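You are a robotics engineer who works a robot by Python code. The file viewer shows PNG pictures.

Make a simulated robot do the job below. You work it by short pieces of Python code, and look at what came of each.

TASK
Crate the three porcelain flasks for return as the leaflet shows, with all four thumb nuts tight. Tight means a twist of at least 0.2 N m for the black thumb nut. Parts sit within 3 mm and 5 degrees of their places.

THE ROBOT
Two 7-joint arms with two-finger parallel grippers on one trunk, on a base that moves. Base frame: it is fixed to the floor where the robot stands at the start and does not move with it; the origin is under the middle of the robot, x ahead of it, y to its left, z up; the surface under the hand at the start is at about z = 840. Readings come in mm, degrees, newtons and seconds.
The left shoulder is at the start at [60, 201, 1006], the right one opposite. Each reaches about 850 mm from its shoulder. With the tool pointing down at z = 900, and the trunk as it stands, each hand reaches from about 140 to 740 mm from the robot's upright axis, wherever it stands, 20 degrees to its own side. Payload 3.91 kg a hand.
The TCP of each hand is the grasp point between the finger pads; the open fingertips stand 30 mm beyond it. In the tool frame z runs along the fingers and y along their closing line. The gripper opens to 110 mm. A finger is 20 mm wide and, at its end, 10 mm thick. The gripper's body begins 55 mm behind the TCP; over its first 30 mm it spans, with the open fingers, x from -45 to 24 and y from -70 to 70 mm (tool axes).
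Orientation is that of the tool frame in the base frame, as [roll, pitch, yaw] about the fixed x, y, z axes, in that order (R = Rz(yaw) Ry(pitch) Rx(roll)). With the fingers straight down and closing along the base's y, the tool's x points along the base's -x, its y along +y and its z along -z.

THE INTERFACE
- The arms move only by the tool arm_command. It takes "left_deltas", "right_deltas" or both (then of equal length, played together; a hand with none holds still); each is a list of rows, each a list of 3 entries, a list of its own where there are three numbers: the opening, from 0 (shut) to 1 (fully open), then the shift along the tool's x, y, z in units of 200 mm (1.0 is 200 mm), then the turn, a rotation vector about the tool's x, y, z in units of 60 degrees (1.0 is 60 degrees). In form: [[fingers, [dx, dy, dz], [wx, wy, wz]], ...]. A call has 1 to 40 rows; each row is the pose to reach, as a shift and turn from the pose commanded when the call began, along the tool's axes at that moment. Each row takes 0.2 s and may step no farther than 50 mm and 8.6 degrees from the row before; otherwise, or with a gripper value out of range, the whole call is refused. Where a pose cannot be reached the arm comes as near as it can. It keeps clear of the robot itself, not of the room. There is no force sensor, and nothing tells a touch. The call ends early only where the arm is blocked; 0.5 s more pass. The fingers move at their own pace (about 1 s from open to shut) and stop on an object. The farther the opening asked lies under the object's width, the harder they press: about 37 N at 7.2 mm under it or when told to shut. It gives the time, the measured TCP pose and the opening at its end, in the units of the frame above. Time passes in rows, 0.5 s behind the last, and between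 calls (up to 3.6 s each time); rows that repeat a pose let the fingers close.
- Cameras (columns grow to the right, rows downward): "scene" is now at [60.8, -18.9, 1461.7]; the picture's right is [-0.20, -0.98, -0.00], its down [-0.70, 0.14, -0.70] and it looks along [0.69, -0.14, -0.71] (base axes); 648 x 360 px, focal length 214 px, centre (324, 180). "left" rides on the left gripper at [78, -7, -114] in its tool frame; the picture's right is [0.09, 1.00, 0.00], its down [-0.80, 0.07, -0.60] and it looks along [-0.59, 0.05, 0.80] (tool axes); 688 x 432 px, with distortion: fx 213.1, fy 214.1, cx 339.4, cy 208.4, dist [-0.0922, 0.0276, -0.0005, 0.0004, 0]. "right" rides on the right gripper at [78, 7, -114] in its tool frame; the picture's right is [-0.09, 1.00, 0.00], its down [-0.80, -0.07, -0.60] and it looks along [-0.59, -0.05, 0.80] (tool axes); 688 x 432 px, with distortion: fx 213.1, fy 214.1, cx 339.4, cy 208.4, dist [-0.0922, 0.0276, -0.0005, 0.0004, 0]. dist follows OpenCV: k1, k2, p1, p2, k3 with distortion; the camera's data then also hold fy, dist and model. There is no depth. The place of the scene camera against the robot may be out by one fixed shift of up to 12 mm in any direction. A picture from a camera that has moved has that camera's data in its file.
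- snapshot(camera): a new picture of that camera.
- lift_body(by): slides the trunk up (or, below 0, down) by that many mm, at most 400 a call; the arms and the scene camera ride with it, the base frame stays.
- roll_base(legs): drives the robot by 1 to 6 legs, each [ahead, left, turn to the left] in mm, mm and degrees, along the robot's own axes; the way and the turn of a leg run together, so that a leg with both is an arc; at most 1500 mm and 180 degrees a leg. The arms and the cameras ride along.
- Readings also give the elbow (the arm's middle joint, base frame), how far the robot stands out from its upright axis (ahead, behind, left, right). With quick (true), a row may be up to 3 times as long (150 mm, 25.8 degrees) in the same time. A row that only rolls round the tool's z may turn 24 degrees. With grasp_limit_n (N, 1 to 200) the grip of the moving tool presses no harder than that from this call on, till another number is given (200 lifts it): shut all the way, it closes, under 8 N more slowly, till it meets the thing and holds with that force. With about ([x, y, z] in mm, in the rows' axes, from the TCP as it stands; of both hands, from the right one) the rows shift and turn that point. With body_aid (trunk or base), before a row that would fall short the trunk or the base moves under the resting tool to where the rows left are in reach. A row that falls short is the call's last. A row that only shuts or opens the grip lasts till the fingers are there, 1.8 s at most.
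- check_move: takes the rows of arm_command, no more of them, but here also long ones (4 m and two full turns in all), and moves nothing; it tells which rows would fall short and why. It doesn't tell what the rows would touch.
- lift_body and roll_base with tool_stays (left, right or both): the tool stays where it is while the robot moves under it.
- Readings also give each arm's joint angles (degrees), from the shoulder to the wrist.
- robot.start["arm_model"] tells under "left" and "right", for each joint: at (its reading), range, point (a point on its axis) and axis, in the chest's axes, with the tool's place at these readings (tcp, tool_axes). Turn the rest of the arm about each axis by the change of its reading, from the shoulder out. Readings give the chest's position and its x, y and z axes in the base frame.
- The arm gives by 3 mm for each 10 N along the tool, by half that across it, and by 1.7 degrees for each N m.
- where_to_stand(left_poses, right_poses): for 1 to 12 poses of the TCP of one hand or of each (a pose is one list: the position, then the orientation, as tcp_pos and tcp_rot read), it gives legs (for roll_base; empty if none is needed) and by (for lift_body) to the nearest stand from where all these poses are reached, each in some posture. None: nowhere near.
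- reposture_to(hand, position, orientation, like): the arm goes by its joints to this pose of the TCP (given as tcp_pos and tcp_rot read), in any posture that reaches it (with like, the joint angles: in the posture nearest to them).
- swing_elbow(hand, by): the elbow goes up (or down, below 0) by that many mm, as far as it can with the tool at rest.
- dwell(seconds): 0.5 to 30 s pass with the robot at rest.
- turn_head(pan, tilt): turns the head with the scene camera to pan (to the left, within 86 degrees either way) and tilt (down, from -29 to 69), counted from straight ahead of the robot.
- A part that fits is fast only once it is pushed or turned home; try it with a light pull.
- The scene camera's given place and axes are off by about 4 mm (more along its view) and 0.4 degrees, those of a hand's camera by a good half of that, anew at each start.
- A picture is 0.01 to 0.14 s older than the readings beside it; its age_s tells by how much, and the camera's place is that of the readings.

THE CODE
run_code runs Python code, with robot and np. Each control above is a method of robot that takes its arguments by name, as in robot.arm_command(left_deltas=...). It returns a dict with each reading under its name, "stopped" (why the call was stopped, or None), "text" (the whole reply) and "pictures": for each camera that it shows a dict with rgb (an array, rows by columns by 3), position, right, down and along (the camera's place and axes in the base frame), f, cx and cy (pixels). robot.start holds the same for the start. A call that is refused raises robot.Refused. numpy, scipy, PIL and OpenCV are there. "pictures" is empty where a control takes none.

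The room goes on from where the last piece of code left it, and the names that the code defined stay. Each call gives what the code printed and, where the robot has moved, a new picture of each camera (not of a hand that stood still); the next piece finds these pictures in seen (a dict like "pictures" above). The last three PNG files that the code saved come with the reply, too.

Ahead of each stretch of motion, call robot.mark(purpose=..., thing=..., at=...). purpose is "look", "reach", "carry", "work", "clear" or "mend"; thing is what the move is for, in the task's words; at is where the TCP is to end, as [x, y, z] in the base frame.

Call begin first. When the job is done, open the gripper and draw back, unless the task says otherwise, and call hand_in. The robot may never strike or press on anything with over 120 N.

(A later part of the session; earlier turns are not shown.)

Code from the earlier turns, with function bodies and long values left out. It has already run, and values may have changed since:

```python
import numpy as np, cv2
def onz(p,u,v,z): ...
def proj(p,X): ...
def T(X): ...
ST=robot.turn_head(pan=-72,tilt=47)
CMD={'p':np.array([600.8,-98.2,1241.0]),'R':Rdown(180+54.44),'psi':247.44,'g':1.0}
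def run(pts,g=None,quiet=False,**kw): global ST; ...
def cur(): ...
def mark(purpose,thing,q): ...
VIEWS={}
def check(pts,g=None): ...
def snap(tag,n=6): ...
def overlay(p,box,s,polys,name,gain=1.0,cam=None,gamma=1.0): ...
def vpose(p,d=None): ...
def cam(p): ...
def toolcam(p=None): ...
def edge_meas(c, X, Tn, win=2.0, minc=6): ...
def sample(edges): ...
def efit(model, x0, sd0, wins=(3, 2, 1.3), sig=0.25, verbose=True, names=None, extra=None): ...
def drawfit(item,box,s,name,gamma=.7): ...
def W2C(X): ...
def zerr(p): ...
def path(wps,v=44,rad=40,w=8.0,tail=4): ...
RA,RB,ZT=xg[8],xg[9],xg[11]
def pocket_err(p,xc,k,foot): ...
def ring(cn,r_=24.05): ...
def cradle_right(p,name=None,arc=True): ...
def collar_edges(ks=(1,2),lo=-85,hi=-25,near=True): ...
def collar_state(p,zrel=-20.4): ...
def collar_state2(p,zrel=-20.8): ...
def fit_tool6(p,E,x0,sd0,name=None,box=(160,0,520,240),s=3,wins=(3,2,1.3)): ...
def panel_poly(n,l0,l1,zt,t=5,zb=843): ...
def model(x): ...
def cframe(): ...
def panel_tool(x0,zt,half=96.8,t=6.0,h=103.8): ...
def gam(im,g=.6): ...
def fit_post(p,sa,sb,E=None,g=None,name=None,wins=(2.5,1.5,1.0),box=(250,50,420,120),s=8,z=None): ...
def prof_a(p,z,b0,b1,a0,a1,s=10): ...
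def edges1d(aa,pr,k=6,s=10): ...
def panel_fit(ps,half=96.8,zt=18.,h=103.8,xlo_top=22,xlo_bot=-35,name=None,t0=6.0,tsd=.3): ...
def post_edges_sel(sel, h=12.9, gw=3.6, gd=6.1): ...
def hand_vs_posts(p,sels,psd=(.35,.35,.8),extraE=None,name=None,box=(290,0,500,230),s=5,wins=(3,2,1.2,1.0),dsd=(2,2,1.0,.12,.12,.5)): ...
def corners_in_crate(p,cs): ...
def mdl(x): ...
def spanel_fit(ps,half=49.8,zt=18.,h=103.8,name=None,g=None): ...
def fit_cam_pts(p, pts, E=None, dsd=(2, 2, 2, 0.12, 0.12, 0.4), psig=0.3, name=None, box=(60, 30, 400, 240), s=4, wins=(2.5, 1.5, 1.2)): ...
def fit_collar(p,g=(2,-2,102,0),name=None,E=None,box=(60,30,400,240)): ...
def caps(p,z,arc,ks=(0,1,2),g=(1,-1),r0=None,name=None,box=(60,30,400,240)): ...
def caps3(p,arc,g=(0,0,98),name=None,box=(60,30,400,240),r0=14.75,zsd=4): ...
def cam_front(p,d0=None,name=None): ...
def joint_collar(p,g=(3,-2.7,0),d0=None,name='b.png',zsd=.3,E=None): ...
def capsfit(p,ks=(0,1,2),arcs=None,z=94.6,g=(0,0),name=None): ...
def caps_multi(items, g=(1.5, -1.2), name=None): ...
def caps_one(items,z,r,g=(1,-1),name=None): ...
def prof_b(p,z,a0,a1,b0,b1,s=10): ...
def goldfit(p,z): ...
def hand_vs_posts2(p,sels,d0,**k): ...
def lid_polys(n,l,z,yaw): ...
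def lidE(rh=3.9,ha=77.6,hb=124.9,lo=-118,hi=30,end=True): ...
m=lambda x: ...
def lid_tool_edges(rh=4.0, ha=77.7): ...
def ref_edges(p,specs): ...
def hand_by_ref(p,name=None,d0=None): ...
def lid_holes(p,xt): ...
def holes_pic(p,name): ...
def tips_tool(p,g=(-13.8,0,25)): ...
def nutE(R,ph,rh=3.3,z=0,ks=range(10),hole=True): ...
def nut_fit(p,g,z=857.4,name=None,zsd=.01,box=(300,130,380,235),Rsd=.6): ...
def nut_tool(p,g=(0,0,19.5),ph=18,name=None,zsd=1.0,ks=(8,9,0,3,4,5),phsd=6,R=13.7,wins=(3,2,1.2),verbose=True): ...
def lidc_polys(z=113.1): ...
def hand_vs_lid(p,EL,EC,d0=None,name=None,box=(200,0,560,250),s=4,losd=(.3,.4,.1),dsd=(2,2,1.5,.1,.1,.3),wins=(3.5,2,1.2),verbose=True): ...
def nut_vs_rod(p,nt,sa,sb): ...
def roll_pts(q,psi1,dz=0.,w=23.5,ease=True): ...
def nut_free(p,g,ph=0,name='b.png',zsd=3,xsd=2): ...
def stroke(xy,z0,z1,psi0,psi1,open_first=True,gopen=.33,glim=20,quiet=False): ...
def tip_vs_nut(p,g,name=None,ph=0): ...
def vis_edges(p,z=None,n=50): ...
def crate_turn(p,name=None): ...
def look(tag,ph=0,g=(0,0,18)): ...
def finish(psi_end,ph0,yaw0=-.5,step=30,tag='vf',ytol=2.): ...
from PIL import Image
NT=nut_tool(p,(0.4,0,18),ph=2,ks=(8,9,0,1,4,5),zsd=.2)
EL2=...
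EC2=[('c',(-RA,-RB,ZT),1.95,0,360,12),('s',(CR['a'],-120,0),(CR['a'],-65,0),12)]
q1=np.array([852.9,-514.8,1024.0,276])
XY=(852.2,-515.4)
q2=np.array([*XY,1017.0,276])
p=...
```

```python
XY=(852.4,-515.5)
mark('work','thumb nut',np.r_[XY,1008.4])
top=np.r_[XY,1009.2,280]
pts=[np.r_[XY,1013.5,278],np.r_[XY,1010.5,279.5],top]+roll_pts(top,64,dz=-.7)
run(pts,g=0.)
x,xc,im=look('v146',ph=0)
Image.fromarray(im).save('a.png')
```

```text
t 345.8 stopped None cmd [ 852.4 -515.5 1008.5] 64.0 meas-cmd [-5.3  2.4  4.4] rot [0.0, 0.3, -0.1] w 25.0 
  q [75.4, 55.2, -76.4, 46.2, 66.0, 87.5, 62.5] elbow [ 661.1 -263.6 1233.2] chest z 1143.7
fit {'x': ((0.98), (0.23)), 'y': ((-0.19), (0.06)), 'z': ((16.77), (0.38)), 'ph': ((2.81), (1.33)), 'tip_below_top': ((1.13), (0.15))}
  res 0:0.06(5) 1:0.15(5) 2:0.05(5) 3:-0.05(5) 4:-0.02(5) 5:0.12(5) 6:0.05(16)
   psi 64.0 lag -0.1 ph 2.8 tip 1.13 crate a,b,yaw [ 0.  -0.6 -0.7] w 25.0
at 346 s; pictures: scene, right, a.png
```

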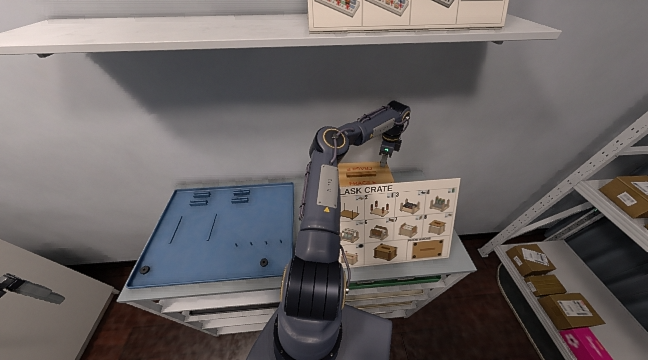

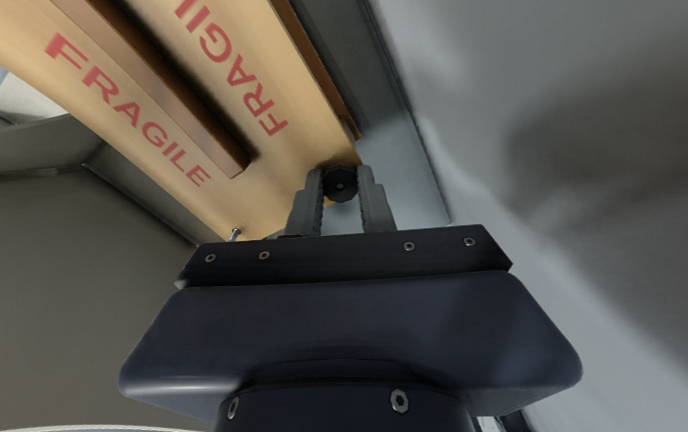

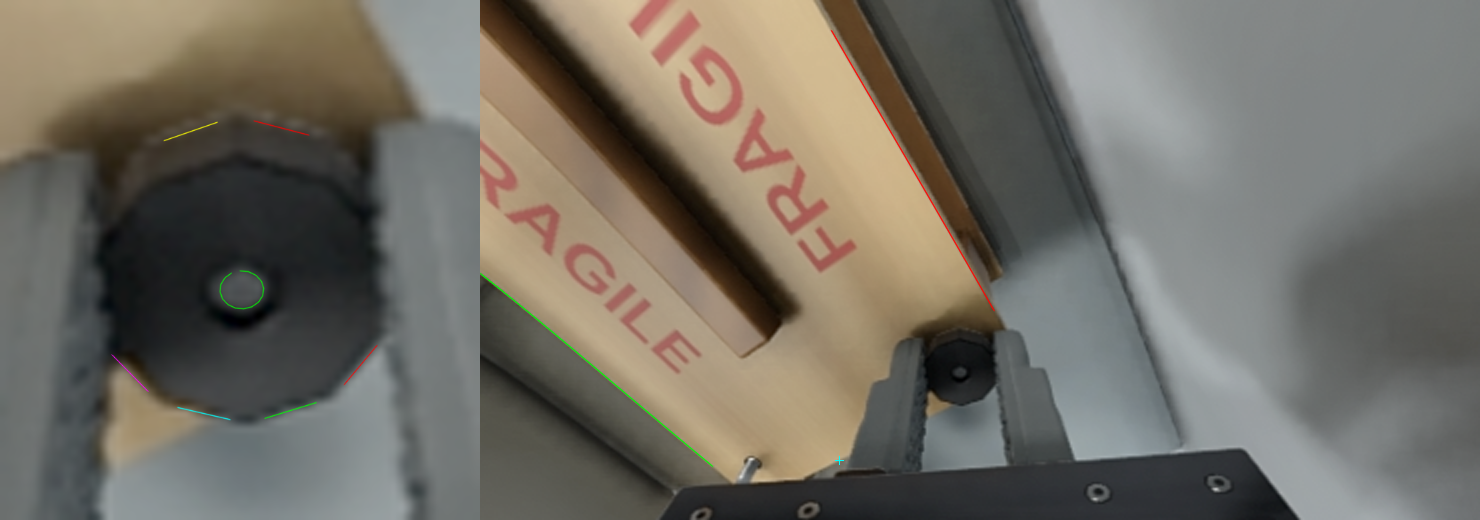

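```python
XY=(852.8,-515.4)
mark('work','thumb nut',np.r_[XY,1007.8])
for k in range(3):
    stroke(XY,1008.4,1007.8,280,64,glim=20,quiet=True)
    x,xc,im=look('v147_%d'%k,ph=0)
Image.fromarray(im).save('a.png')
```

```text
fit {'x': ((1.29), (0.23)), 'y': ((-0.11), (0.05)), 'z': ((16.48), (0.37)), 'ph': ((4.17), (1.33)), 'tip_below_top': ((0.47), (0.15))}
  res 0:0.01(5) 1:0.11(5) 2:0.12(5) 3:-0.03(4) 4:0.06(5) 5:0.13(5) 6:0.01(16)
   psi 64.0 lag 0.06 ph 4.2 tip 0.47 crate a,b,yaw [ 0.9 -0.8 -0.6] w 25.6
fit {'x': ((1.84), (0.21)), 'y': ((-0.09), (0.06)), 'z': ((17.04), (0.35)), 'ph': ((3.39), (1.29)), 'tip_below_top': ((-0.17), (0.16))}
  res 0:0.06(5) 1:0.05(5) 2:0.02(5) 3:-0.03(5) 4:0.06(5) 5:0.00(5) 6:0.10(16)
   psi 64.0 lag 0.02 ph 3.4 tip -0.17 crate a,b,yaw [ 0.4 -0.7 -0.2] w 25.5
fit {'x': ((0.9), (0.21)), 'y': ((-0.08), (0.06)), 'z': ((17.29), (0.35)), 'ph': ((-2.85), (1.29)), 'tip_below_top': ((-0.56), (0.15))}
  res 0:0.05(5) 1:0.03(5) 2:0.14(5) 3:-0.00(5) 4:-0.00(5) 5:0.08(5) 6:0.10(16)
   psi 64.0 lag 0.1 ph -2.8 tip -0.56 crate a,b,yaw [ 0.9 -0.6 -0.6] w 23.5
at 365 s; pictures: scene, a.png
```

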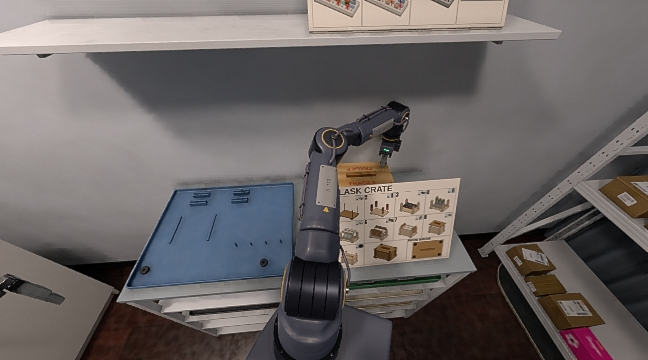

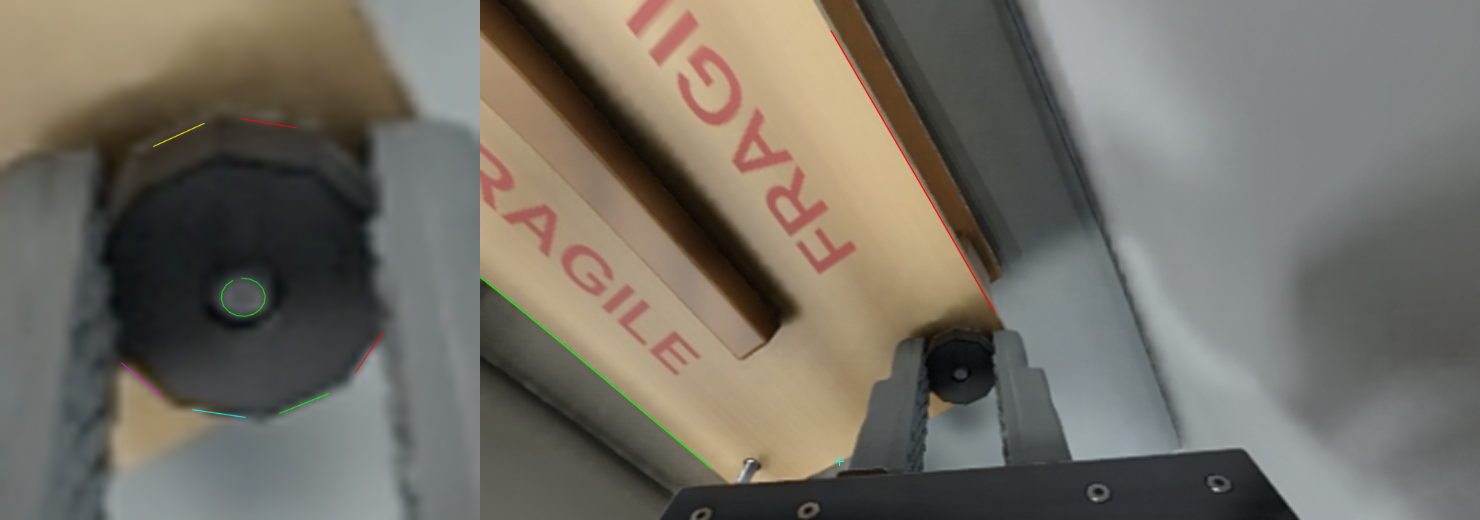

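```python
for t in ['v131_1','v135_4','v137_1']:
    x,_=tip_vs_nut(VIEWS[t],(1,0,18),name=1,ph=0)
stroke(XY,1008.4,1007.8,280,64,glim=20,quiet=True)
x,xc,im=look('v148_0',ph=0)
if x[4]>-1.45:
    stroke(XY,1008.4,1007.8,280,64,glim=20,quiet=True)
    x,xc,im=look('v148_1',ph=0)
Image.fromarray(im).save('a.png')
```

```text
fit {'x': ((1.71), (0.22)), 'y': ((-0.03), (0.06)), 'z': ((17.25), (0.38)), 'ph': ((4.72), (1.38)), 'tip_below_top': ((-1.39), (0.17))}
  res 0:0.09(5) 1:0.03(5) 2:0.10(5) 3:-0.12(5) 4:0.20(5) 5:-0.03(5) 6:-0.08(14)
fit {'x': ((1.96), (0.2)), 'y': ((-0.03), (0.07)), 'z': ((17.53), (0.34)), 'ph': ((-2.8), (1.32)), 'tip_below_top': ((-1.49), (0.19))}
  res 0:0.06(4) 1:0.04(5) 2:0.17(5) 3:0.03(5) 4:0.09(5) 5:0.06(5) 6:0.12(11)
fit {'x': ((3.12), (0.22)), 'y': ((-0.07), (0.07)), 'z': ((16.48), (0.39)), 'ph': ((-2.61), (1.28)), 'tip_below_top': ((-2.4), (0.19))}
  res 0:0.08(4) 1:-0.08(5) 2:0.01(4) 3:0.20(5) 4:0.05(5) 5:0.08(5) 6:0.05(11)
fit {'x': ((1.66), (0.17)), 'y': ((-0.11), (0.06)), 'z': ((17.76), (0.28)), 'ph': ((-2.4), (1.24)), 'tip_below_top': ((-1.0), (0.2))}
  res 0:-0.00(5) 1:0.04(5) 2:0.06(5) 3:-0.00(5) 4:0.03(5) 5:0.06(5) 6:0.15(11)
   psi 64.0 lag -0.16 ph -2.4 tip -1.0 crate a,b,yaw [ 0.8 -0.1 -0.5] w 24.5
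fit {'x': ((-6.95), (0.41)), 'y': ((-0.69), (0.09)), 'z': ((30.19), (0.71)), 'ph': ((0.02), (2.03)), 'tip_below_top': ((1.36), (0.22))}
  res 0:0.25(5) 1:-0.46(5) 2:-0.41(5) 3:0.15(5) 4:-0.04(5) 5:-0.27(5) 6:-0.03(13)
   psi 64.0 lag 0.02 ph 0.0 tip 1.36 crate a,b,yaw [ 0.5 -1.9 -0.7] w 25.0
at 378 s; pictures: scene, a.png
```

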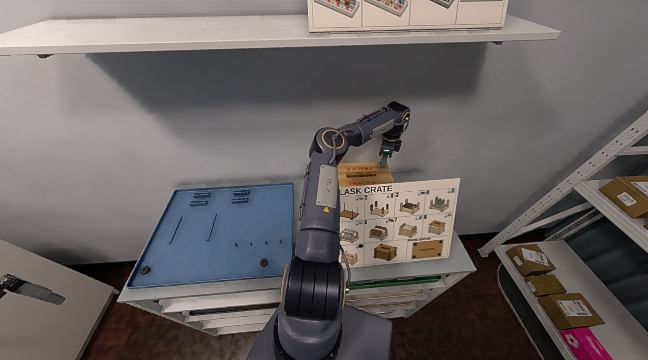

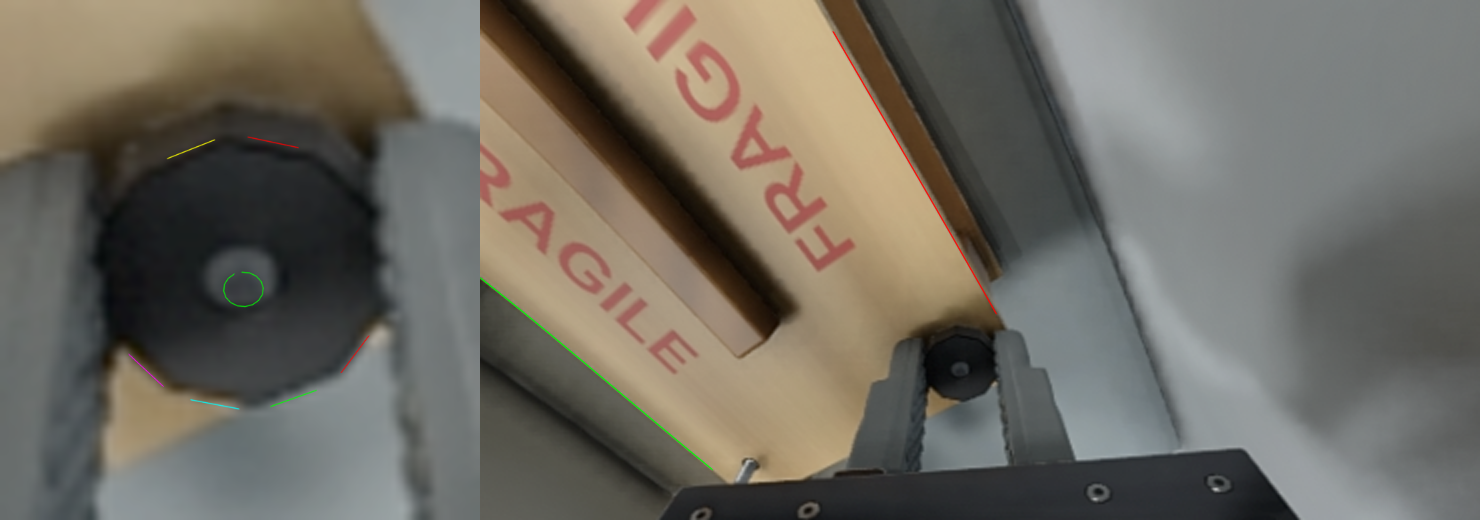

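```python
def lagof(p):
    hy=np.degrees(np.arctan2(*T(vpose(p)[1][:,0])[[1,0]]));cy=np.degrees(np.arctan2(*T(p['cR'][:,0])[[1,0]]))
    return (hy-cy+180)%360-180
def look2(tag,ph=0,g=(2,0,18)):
    p=snap(tag,8);best=None
    for gx in (0,1.5,3,4.5):
        for ph0 in (ph,ph-9):
            c=toolcam(p)
            def m(x):
                E=nutE(13.65,x[3],ks=(3,4,5,6),hole=False)+nutE(13.65,x[3],z=7.8,ks=(9,0),hole=False)+[('c',(0,0,x[4]),1.95,0,360,16)]
                X,Tn,ID=sample(E);return [(c,X+x[:3],Tn,ID)]
            x=efit(m,np.r_[gx,0,18,ph0,-1.5],[2,2,.05,10,1.5],wins=(2,1.3,1.0),verbose=False)
            X,Tn,ID=m(x)[0][1:];mm,nn,ok=edge_meas(c,X,Tn,1.);r=np.where(ok,np.abs(((proj(c,X)-mm)*nn).sum(1)),1.)[ID<6].mean()
            if best is None or r<best[0]: best=(r,x,m(x)[0])
    r,x,it=best;im=drawfit(it,(310,150,370,215),8,None,gamma=.6);xc,im2=crate_turn(p,1);lg=lagof(p)
    print('psi',CMD['psi'],'lag',round(lg,2),'nut x,y,z,ph,tip',np.round(x,1),'r',round(r,2),'crate a,b,yaw',np.round(xc[:3],1),'w',ST['right_gripper_width'],'tcp-cmd',np.round(T(vpose(p)[0]-CMD['p']),1))
    return lg,x,xc,np.hstack([cv2.resize(im,(480,520)),im2])
def finish2(psi_end,tag,step=28,yaw0=-.5,lagmin=.55):
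    k=0;ph=None
    while True:
        lg,x,xc,im=look2(tag+str(k));k+=1
        if lg>lagmin or (ph is not None and abs(x[3]-ph)>5) or abs(xc[2]-yaw0)>2: print('resistance');return True,im
        ph=x[3]
        if CMD['psi']<=psi_end+1: return False,im
        q=cur();nxt=q[3]-step if q[3]-step>psi_end+8 else psi_end
        run(roll_pts(q,nxt,w=20,ease=False),g=0.,quiet=True)
look2('v148_2')
stroke(XY,1008.2,1007.9,280,148,glim=28,quiet=True)
ok,im=finish2(64,'v149_')
Image.fromarray(im).save('a.png')
```

```text
psi 64.0 lag 0.02 nut x,y,z,ph,tip [ 2.  -0.1 18.  -1.  -1.9] r 0.08 crate a,b,yaw [ 0.5 -1.9 -0.7] w 25.0 tcp-cmd [-4.8  2.2  3. ]
psi 148.0 lag 0.08 nut x,y,z,ph,tip [ 1.2 -0.2 18.   0.  -2.6] r 0.4 crate a,b,yaw [ 1.1 -1.1 -0.2] w 25.0 tcp-cmd [-3.7  2.8  3.2]
psi 120.0 lag 0.53 nut x,y,z,ph,tip [ 1.2 -0.2 18.  -2.4 -2.9] r 0.32 crate a,b,yaw [ 1.3 -0.7 -0.4] w 25.4 tcp-cmd [-3.7  2.8  3.4]
psi 92.0 lag 0.29 nut x,y,z,ph,tip [ 2.7  0.  18.  10.4 -2.6] r 0.17 crate a,b,yaw [ 0.5 -0.8 -0.2] w 23.4 tcp-cmd [-3.8  1.9  3.7]
resistance
at 385 s; pictures: scene, right, a.png
```

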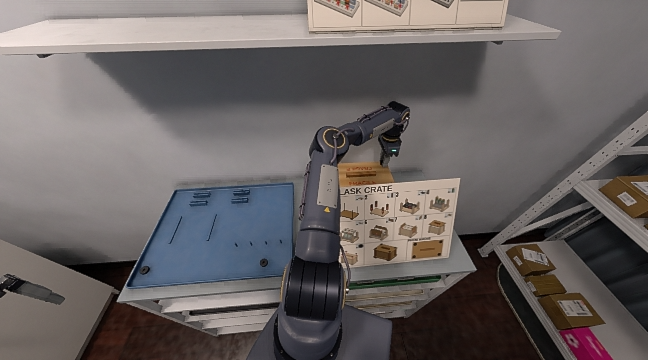

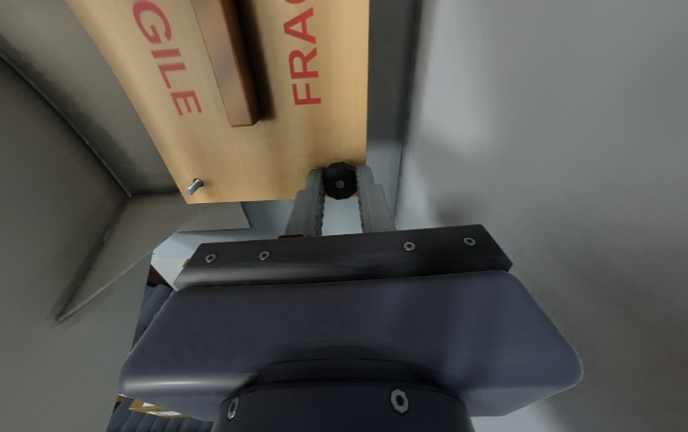

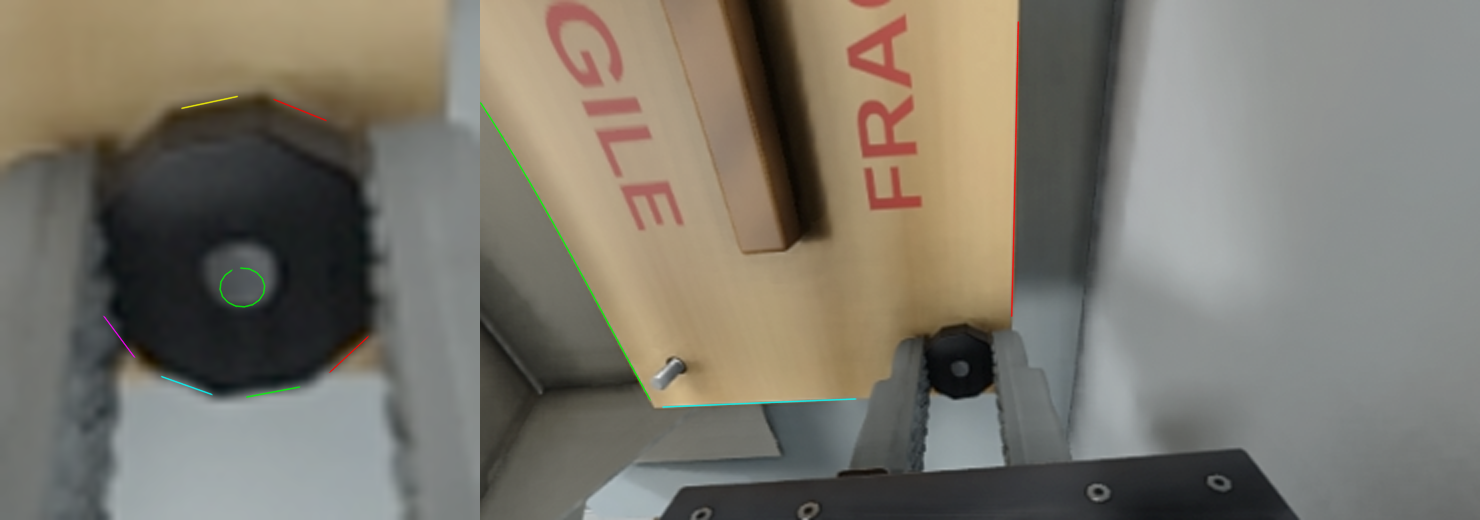

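```python
run(roll_pts(cur(),74,w=20,ease=False),g=0.,quiet=True)
lg,x,xc,im=look2('v150',ph=-4)
Image.fromarray(im).save('a.png')
```

```text
psi 74.0 lag 0.81 nut x,y,z,ph,tip [  2.6  -0.   18.  -21.5  -2.9] r 0.27 crate a,b,yaw [ 1.2 -0.6 -0.3] w 23.4 tcp-cmd [-3.8  1.8  4. ]
at 386 s; pictures: scene, right, a.png
```

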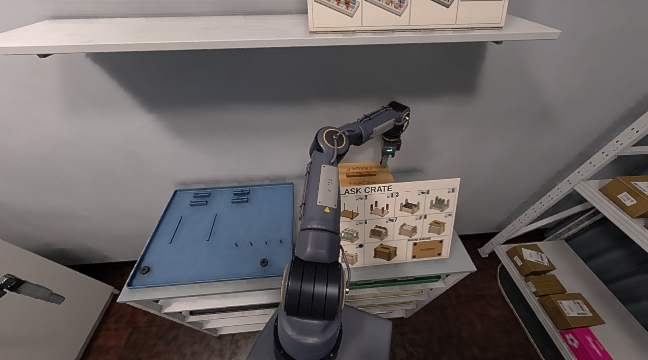

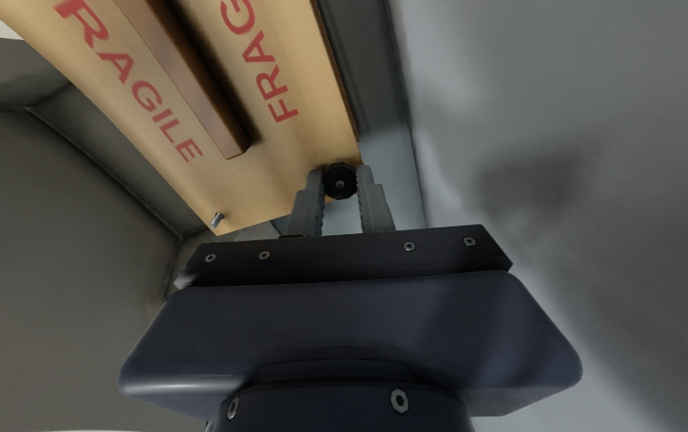

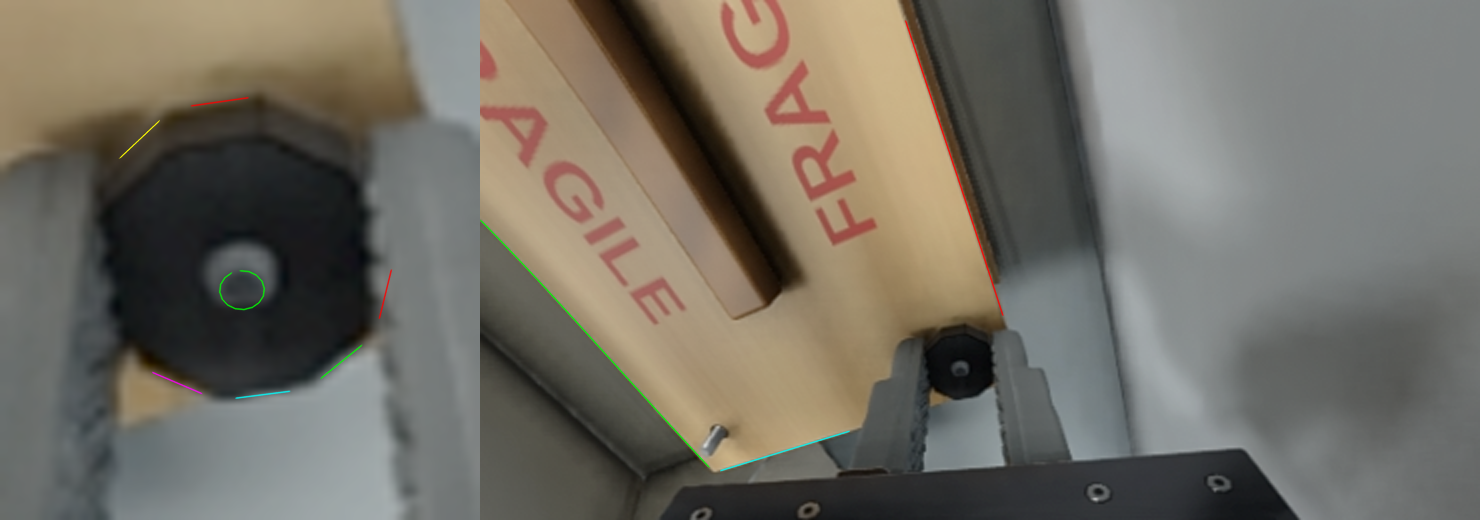

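```python
def topview(p,z=18,half=20,s=7,world=False):
    c=toolcam(p);u=np.linspace(-half,half,2*half*s)
    A,B=np.meshgrid(u,u)  # right = +y, down = -x
    X=np.stack([-B.ravel(),A.ravel(),np.full(A.size,z)],1)
    uv=proj(c,X).astype(np.float32)
    im=cv2.remap(p['f32'],uv[:,0].reshape(A.shape),uv[:,1].reshape(A.shape),cv2.INTER_CUBIC)
    return (255*np.clip(im/160,0,1)**.6).astype(np.uint8)
tags=['v148_2','v149_0','v149_1','v149_2','v150']
Image.fromarray(np.vstack([np.hstack([topview(VIEWS[t]) for t in tags]),np.hstack([topview(VIEWS[t]) for t in ['v137_0','v137_1','v137_2','v137_3','v140']])])).save('a.png')
```

```text
at 386 s; pictures: a.png
```

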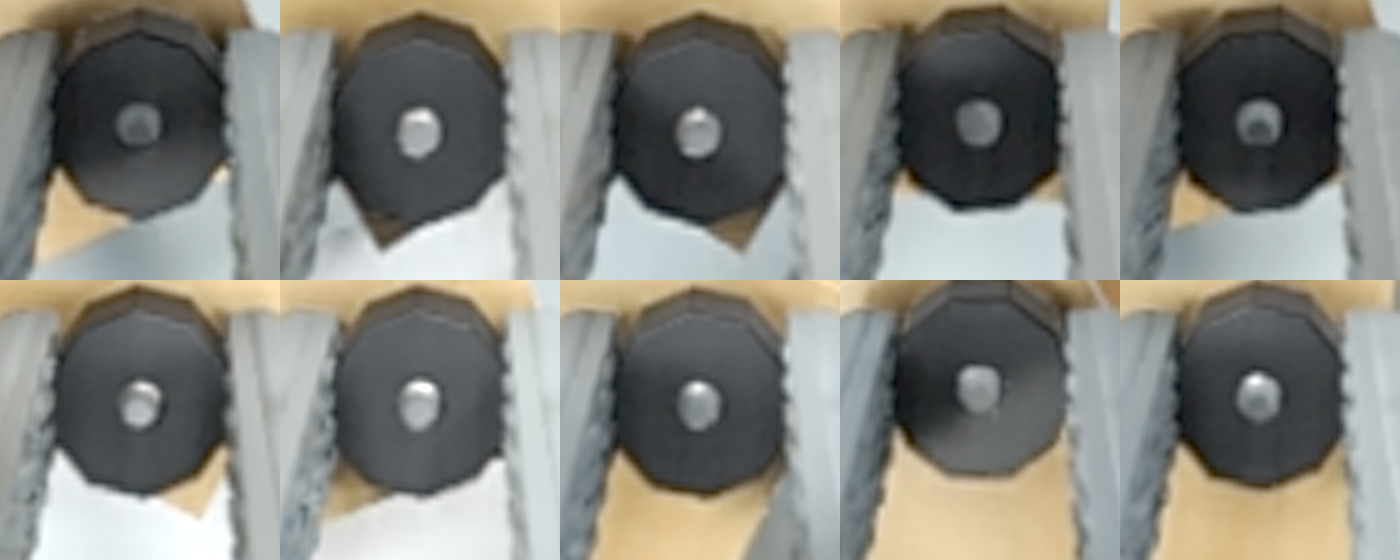

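```python
q=cur()
N2=np.array([519.6,-24.9])
hov=np.array([N2[0]+3.9,N2[1]-3.2,905,115])
wps=[(q[0],q[1],1052,q[3]+2),(815,-200,1050,92),(hov[0]+4,hov[1]-2,965,113),hov]
pts=path(wps,rad=[18,100,50],w=8.3)
print(np.round(pts,1));print(check(pts,.38))
```

```text
[[ 852.8 -515.4 1029.7   75. ]
 [ 849.5 -487.5 1051.8   77.4]
 [ 844.3 -444.2 1051.5   79.6]
 [ 839.1 -400.9 1051.3   81.8]
 [ 833.9 -357.6 1051.    84. ]
 [ 828.7 -314.3 1050.7   86.2]
 [ 821.9 -271.2 1049.9   88.5]
 [ 807.2 -230.4 1046.6   91. ]
 [ 783.7 -194.3 1040.4   93.7]
 [ 752.8 -165.  1031.6   96.5]
 [ 717.2 -142.2 1021.1   99.1]
 [ 680.8 -120.7 1010.3  101.8]
 [ 644.4  -99.2  999.6  104.5]
 [ 608.   -77.7  988.8  107.1]
 [ 571.7  -56.2  978.1  109.8]
 [ 537.5  -36.1  960.7  112.5]
 [ 525.5  -29.1  935.2  114. ]
 [ 524.3  -28.5  917.   114.6]
 [ 523.7  -28.2  907.8  114.9]
 [ 523.5  -28.1  905.   115. ]]
every row is in reach
at 386 s; pictures: scene
```

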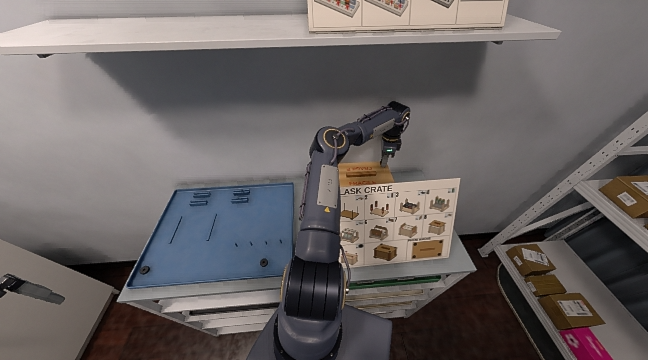

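```python
mark('clear','thumb nut',np.r_[q[:2],1030])
run([q,pts[0]],g=[.38,.38],grasp_limit_n=20,quiet=True)
mark('reach','thumb nut',hov)
pts=path(wps,rad=[10,100,50],w=8.3)
run(pts,g=.38)
p=snap('v151',8);x=nut_fit(p,N2,name='a.png')
print(T(vpose(p)[0]), T(vpose(p)[0])-cur()[:3])
```

```text
t 391.9 stopped None cmd [523.5 -28.1 905. ] 115.0 meas-cmd [-5.8  1.4  4.5] rot [-0.4, 0.3, 0.2] w 41.4 
  q [-36.9, 70.0, -79.9, 135.0, 84.7, 48.8, 36.0] elbow [ 311.8   82.9 1317.8] chest z 1145.9
nut n,l,z,R,vertex angle,rh [518.13, -24.57, 857.4, 13.94, 18.74, 3.43] rms 0.3 grip at psi [234.7 270.7 306.7]
[518.1 -26.7 909.4] [-5.4  1.4  4.4]
at 392 s; pictures: scene, right, a.png
```

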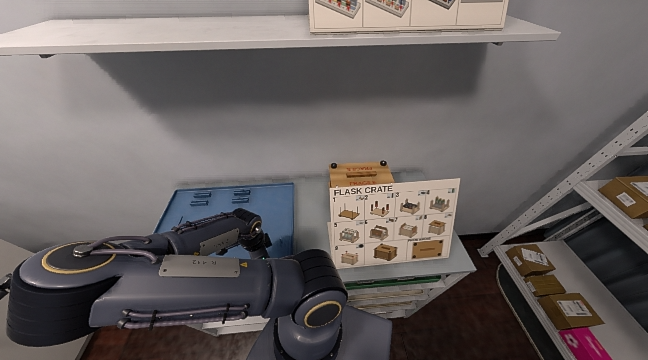

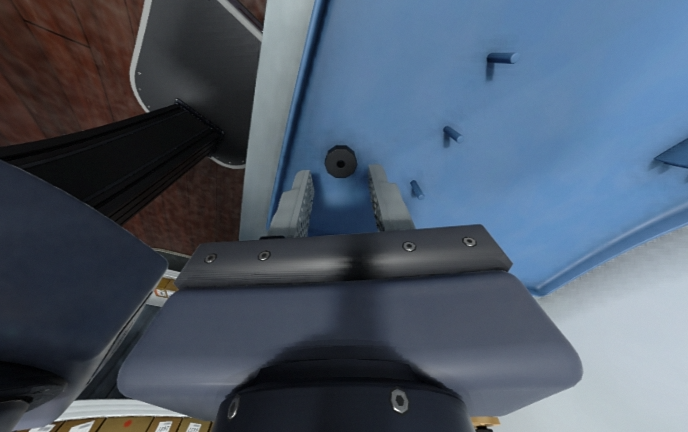

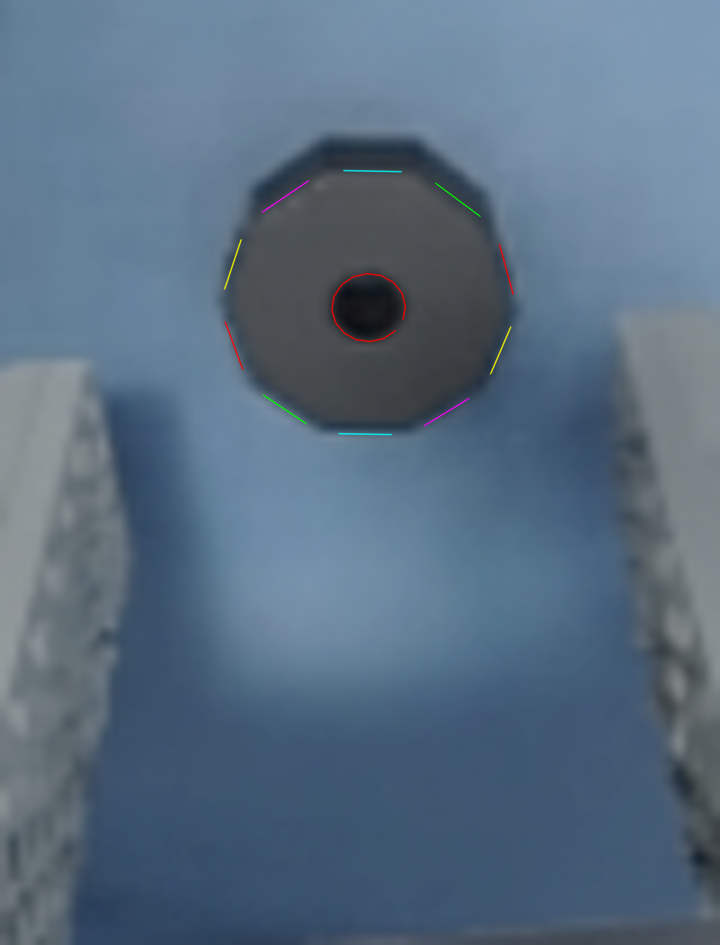

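```python
g2=np.array([523.0,-26.1,872.6,126.7])
mark('reach','thumb nut',g2)
pts=path([g2],v=20,tail=2)
run(pts+[g2],g=[.38]*len(pts)+[0.],grasp_limit_n=20)
p=snap('v152',8);NT=nut_tool(p,(0,0,18.5),ph=0,ks=(8,9,0,1,4,5),name='a.png',zsd=.3)
print(T(vpose(p)[0]))
```

```text
t 394.3 stopped None cmd [523.  -26.1 872.6] 126.7 meas-cmd [-5.   0.8  2.5] rot [0.0, 0.1, 0.2] w 25.1 
  q [-32.1, 73.0, -72.9, 133.4, 92.8, 46.2, 19.6] elbow [ 328.1   99.7 1297.8] chest z 1145.9
fit {'x': ((1.12), (0.37)), 'y': ((-0.21), (0.09)), 'z': ((17.99), (0.58)), 'ph': ((0.76), (2.12))}
  res 0:0.89(2) 1:0.41(5) 2:-0.51(5) 3:0.99(5) 4:0.11(5) 5:-0.03(5) 6:0.10(16)
[518.8 -25.1 876. ]
at 394 s; pictures: scene, right, a.png
```

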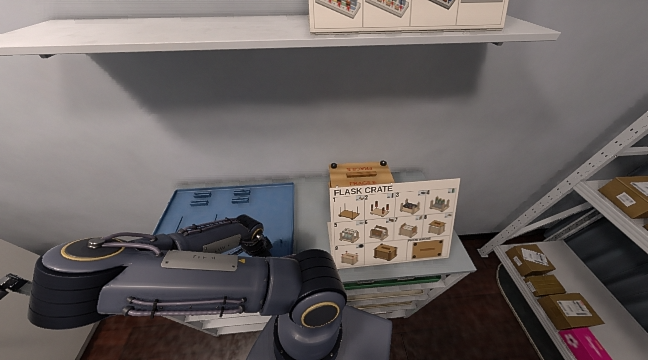

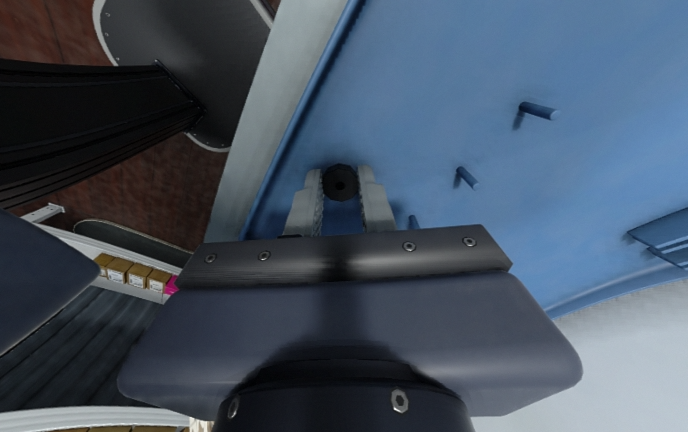

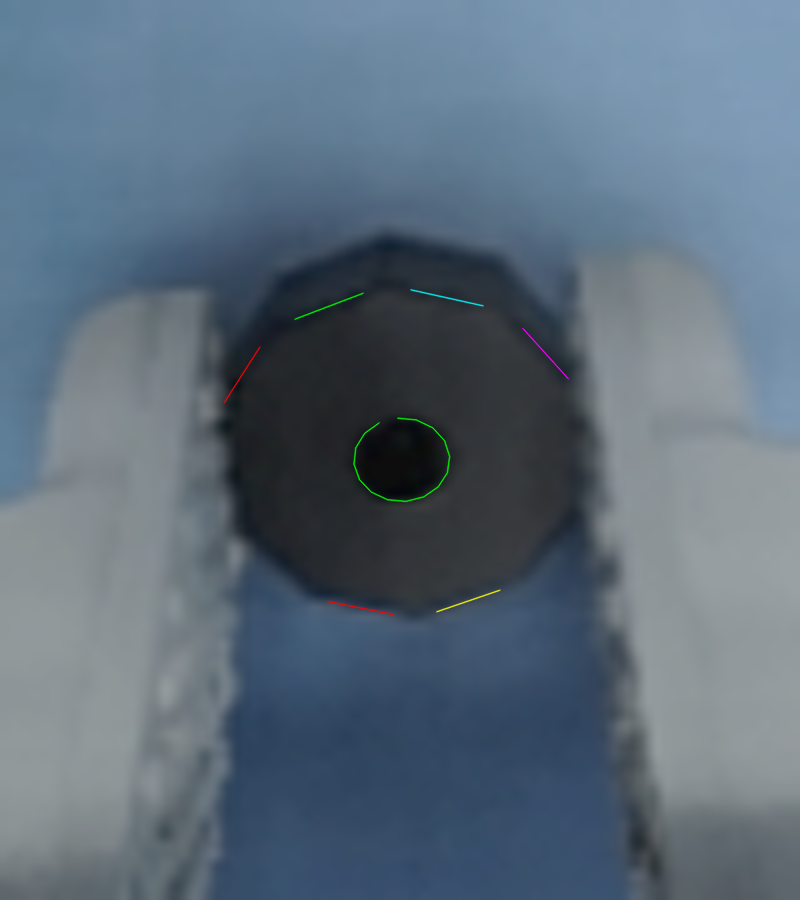

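```python
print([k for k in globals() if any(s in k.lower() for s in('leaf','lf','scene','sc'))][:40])
s=robot.snapshot(camera='scene')['pictures']['scene']
SCN=s
Image.fromarray(s['rgb'][150:290,300:490]).resize((1330,980),Image.LANCZOS).save('a.png')
print(T(np.array(s['position'])))
ims=[]
for t in ['v137_3','v140','v146','v143']:
    ims.append(gam(VIEWS[t]['rgb'],.7) if 'gam' in globals() else VIEWS[t]['rgb'])
Image.fromarray(np.vstack([np.hstack(ims[:2]),np.hstack(ims[2:])])).save('b.png')
print(list(VIEWS.keys()))
```

```text
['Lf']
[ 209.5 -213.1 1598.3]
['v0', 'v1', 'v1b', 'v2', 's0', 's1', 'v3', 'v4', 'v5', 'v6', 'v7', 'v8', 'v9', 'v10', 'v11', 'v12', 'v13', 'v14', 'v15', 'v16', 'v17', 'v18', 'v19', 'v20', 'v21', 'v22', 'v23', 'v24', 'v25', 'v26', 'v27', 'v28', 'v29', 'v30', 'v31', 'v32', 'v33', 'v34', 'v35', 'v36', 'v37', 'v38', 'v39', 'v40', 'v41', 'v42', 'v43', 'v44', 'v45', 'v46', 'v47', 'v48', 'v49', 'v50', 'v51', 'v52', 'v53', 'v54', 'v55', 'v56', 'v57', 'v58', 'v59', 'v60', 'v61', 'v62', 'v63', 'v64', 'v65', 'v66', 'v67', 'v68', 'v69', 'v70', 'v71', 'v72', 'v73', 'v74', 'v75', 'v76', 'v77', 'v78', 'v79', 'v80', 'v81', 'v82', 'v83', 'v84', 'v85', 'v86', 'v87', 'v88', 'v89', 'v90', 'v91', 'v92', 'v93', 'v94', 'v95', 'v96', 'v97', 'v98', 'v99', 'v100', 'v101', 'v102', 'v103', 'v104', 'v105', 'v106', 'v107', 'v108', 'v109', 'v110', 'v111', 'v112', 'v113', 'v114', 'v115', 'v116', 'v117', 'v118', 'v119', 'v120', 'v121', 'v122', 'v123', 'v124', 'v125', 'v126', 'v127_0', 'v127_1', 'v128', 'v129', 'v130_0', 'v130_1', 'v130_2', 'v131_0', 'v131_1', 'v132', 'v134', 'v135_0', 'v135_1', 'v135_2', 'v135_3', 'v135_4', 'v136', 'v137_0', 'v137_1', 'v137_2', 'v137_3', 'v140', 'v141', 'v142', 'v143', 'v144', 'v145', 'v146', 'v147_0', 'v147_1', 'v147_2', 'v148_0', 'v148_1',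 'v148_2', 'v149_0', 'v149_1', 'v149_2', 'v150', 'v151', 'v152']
at 394 s; pictures: a.png, b.png
```

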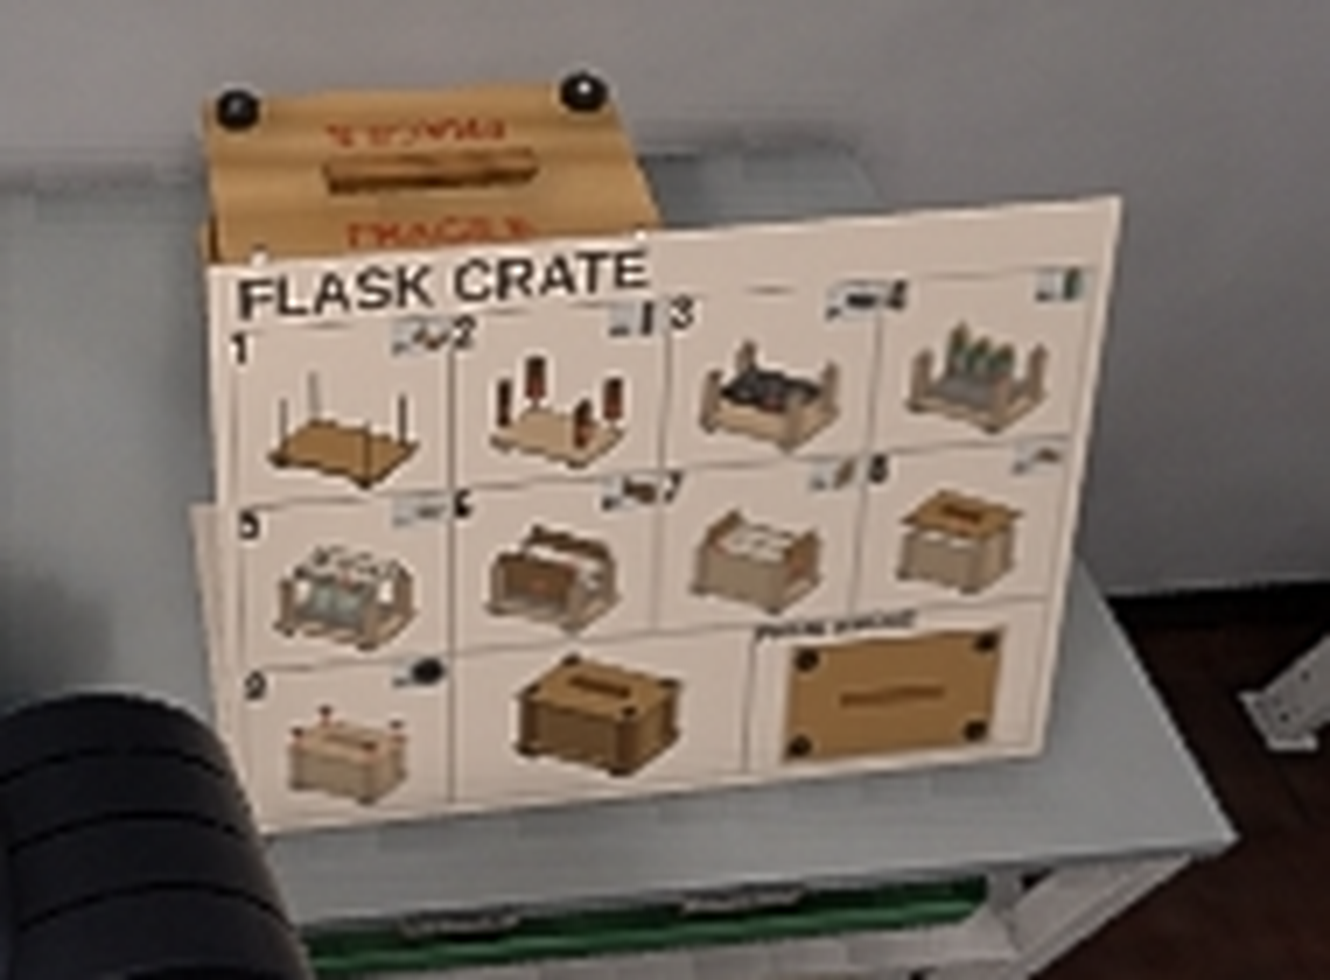

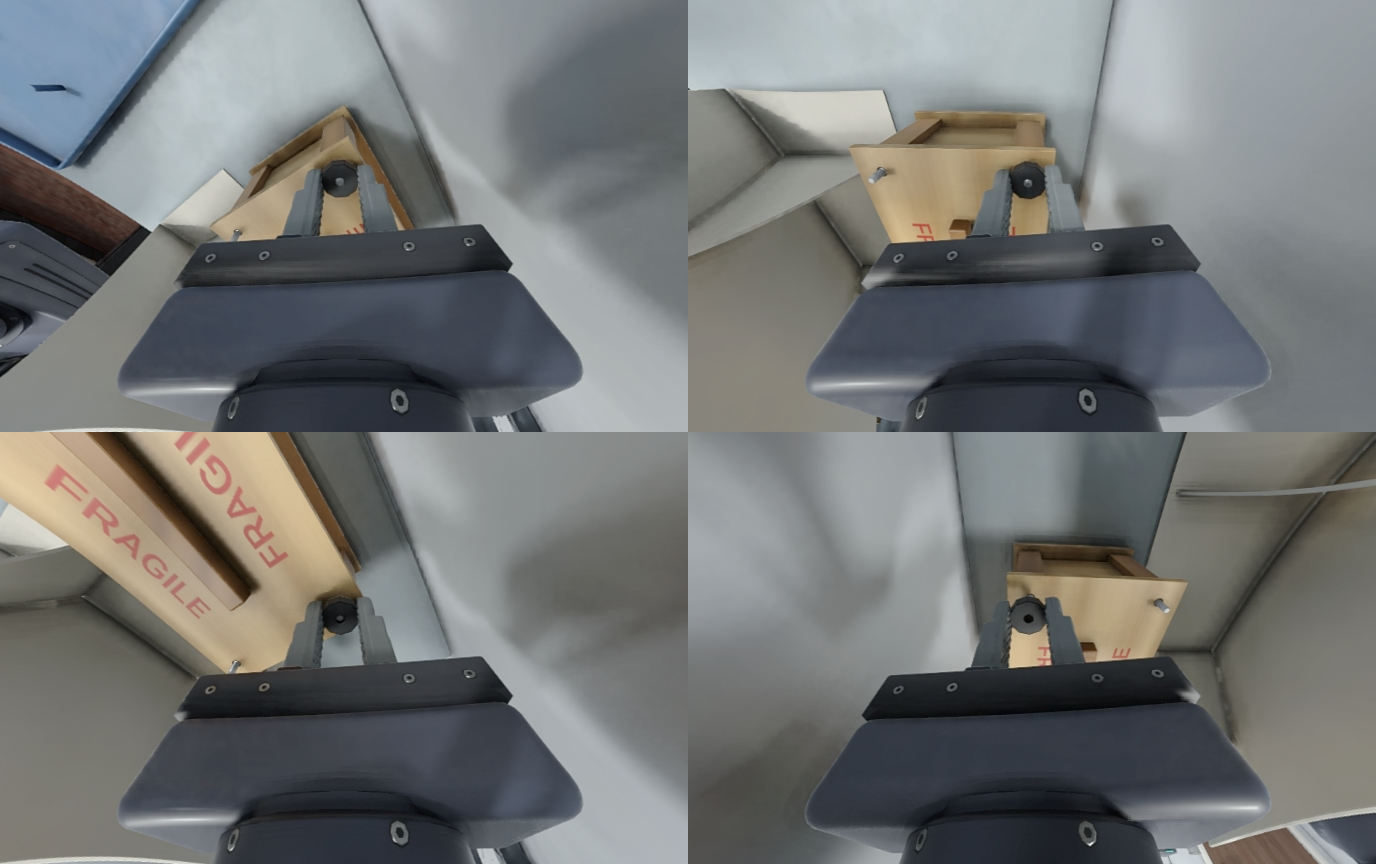

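```python
def ray_s(p,u,v): 
    d=np.array(p['along'])+np.array(p['right'])*(u-p['cx'])/p['f']+np.array(p['down'])*(v-p['cy'])/p['f'];return np.array(p['position']),d/np.linalg.norm(d)
def ray_h(c,u,v):
    a=onz(c,u,v,c['position'][2]-10.);d=a-c['position'];return np.array(c['position']),d/np.linalg.norm(d)
tl=ray_s(s,300+208/7,150+266/7);tr=ray_s(s,300+1122/7,150+196/7)
for z in(1080,1090,1100,1110,1120):
    print(z,[np.round(T(o+d*(z-o[2])/d[2]),1).tolist() for o,d in(tl,tr)])
nrm=np.cross(tl[1],tr[1])
for t,uvs in[('v137_3',[(30,431),(100,427),(180,427)]),('v146',[(10,429),(100,424),(190,429)]),('v143',[(530,418),(600,398),(680,384)])]:
    c=cam(VIEWS[t])
    for uv in uvs:
        o,d=ray_h(c,*uv);k=np.dot(tl[0]-o,nrm)/np.dot(d,nrm);print(t,uv,np.round(T(o+k*d),1))
ct=toolcam(p)
for uv in[(120,385),(582,370),(175,290),(513,263),(178,293),(510,272)]:
    a=onz(ct,*uv,-50.);d=a-ct['position']
    print(uv,[np.round(ct['position']+d*(x-ct['position'][0])/d[0],0).tolist() for x in(20,24,30)])
```

```text
1080 [[652.9, -269.1, 1080.0], [661.4, -709.2, 1080.0]]
1090 [[644.4, -268.0, 1090.0], [652.7, -699.6, 1090.0]]
1100 [[635.8, -266.9, 1100.0], [644.0, -690.1, 1100.0]]
1110 [[627.3, -265.9, 1110.0], [635.3, -680.5, 1110.0]]
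1120 [[618.7, -264.8, 1120.0], [626.6, -670.9, 1120.0]]
v137_3 (30, 431) [ 633.3 -292.1 1103.5]
v137_3 (100, 427) [ 633.8 -323.  1103.6]
v137_3 (180, 427) [ 636.2 -377.7 1102. ]
v146 (10, 429) [ 637.9 -496.  1102.8]
v146 (100, 424) [ 638.5 -533.2 1102.8]
v146 (190, 429) [ 640.  -598.8 1102.6]
v143 (530, 418) [ 629.  -273.8 1108.2]
v143 (600, 398) [ 632.  -372.4 1106.9]
v143 (680, 384) [ 633.6 -428.3 1106.3]
(120, 385) [[20.0, -53.0, -100.0], [24.0, -48.0, -101.0], [30.0, -42.0, -103.0]]
(582, 370) [[20.0, 54.0, -100.0], [24.0, 50.0, -101.0], [30.0, 45.0, -102.0]]
(175, 290) [[20.0, -55.0, -75.0], [24.0, -51.0, -78.0], [30.0, -45.0, -82.0]]
(513, 263) [[20.0, 58.0, -72.0], [24.0, 54.0, -75.0], [30.0, 49.0, -79.0]]
(178, 293) [[20.0, -54.0, -76.0], [24.0, -49.0, -79.0], [30.0, -43.0, -83.0]]
(510, 272) [[20.0, 55.0, -75.0], [24.0, 51.0, -78.0], [30.0, 46.0, -82.0]]
at 394 s; pictures: none, as the robot has not moved
```

```python
q=cur()
hov=np.array([737.5,-514.6,1029.5,136])
wps=[(q[0],q[1],945,q[3]),(762,-160,1046,130),(hov[0],hov[1],1052,135),hov]
pts=path(wps,rad=[35,90,18],w=8.3)
print(np.round(pts,1));t=check(pts,0.);print(t)
if t.startswith('every row'):
    mark('carry','thumb nut',hov)
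    run(pts,g=0.)
    p=snap('v153',8);NT=nut_tool(p,(0.6,0,18.5),ph=1,ks=(8,9,0,1,4,5),zsd=.2,name='b.png')
    overlay(cam(p),(150,0,560,260),3,lidc_polys(),'a.png',gamma=.8)
    print(T(vpose(p)[0]),ST["right joints allow a turn about the tool's z of"])
```

```text
[[ 523.   -26.1  893.6  126.7]
 [ 527.8  -28.8  934.8  126.8]
 [ 556.5  -44.9  959.2  127.2]
 [ 590.9  -64.2  973.7  127.6]
 [ 625.4  -83.4  988.3  128.1]
 [ 659.8 -102.7 1002.8  128.6]
 [ 694.1 -122.1 1017.3  129.1]
 [ 724.9 -147.3 1030.7  129.6]
 [ 746.4 -181.7 1040.8  130.2]
 [ 755.7 -222.2 1046.3  130.9]
 [ 754.8 -264.1 1047.8  131.5]
 [ 751.9 -306.1 1048.5  132.1]
 [ 749.  -348.  1049.2  132.7]
 [ 746.1 -389.9 1049.9  133.2]
 [ 743.2 -431.9 1050.6  133.8]
 [ 740.3 -473.8 1051.3  134.4]
 [ 738.3 -502.5 1051.4  134.8]
 [ 737.5 -514.6 1041.1  135.5]
 [ 737.5 -514.6 1032.2  135.9]
 [ 737.5 -514.6 1029.5  136. ]]
every row is in reach
t 399.4 stopped None cmd [ 737.5 -514.6 1029.5] 136.0 meas-cmd [-2.9  2.8  4.8] rot [0.0, 0.0, 0.1] w 25.1 
  q [65.9, 40.4, -73.6, 77.4, 53.0, 75.3, -26.2] elbow [ 630.4 -226.9 1318. ] chest z 1145.0
fit {'x': ((1.06), (0.19)), 'y': ((-0.13), (0.09)), 'z': ((18.31), (0.3)), 'ph': ((3.65), (2.35))}
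  res 0:0.77(5) 1:-0.95(3) 2:-0.29(2) 3:1.21(4) 4:0.11(5) 5:0.15(5) 6:-0.00(16)
[ 735.1 -512.  1034. ] [200.0, -160.0]
at 399 s; pictures: scene, right, b.png, a.png
```

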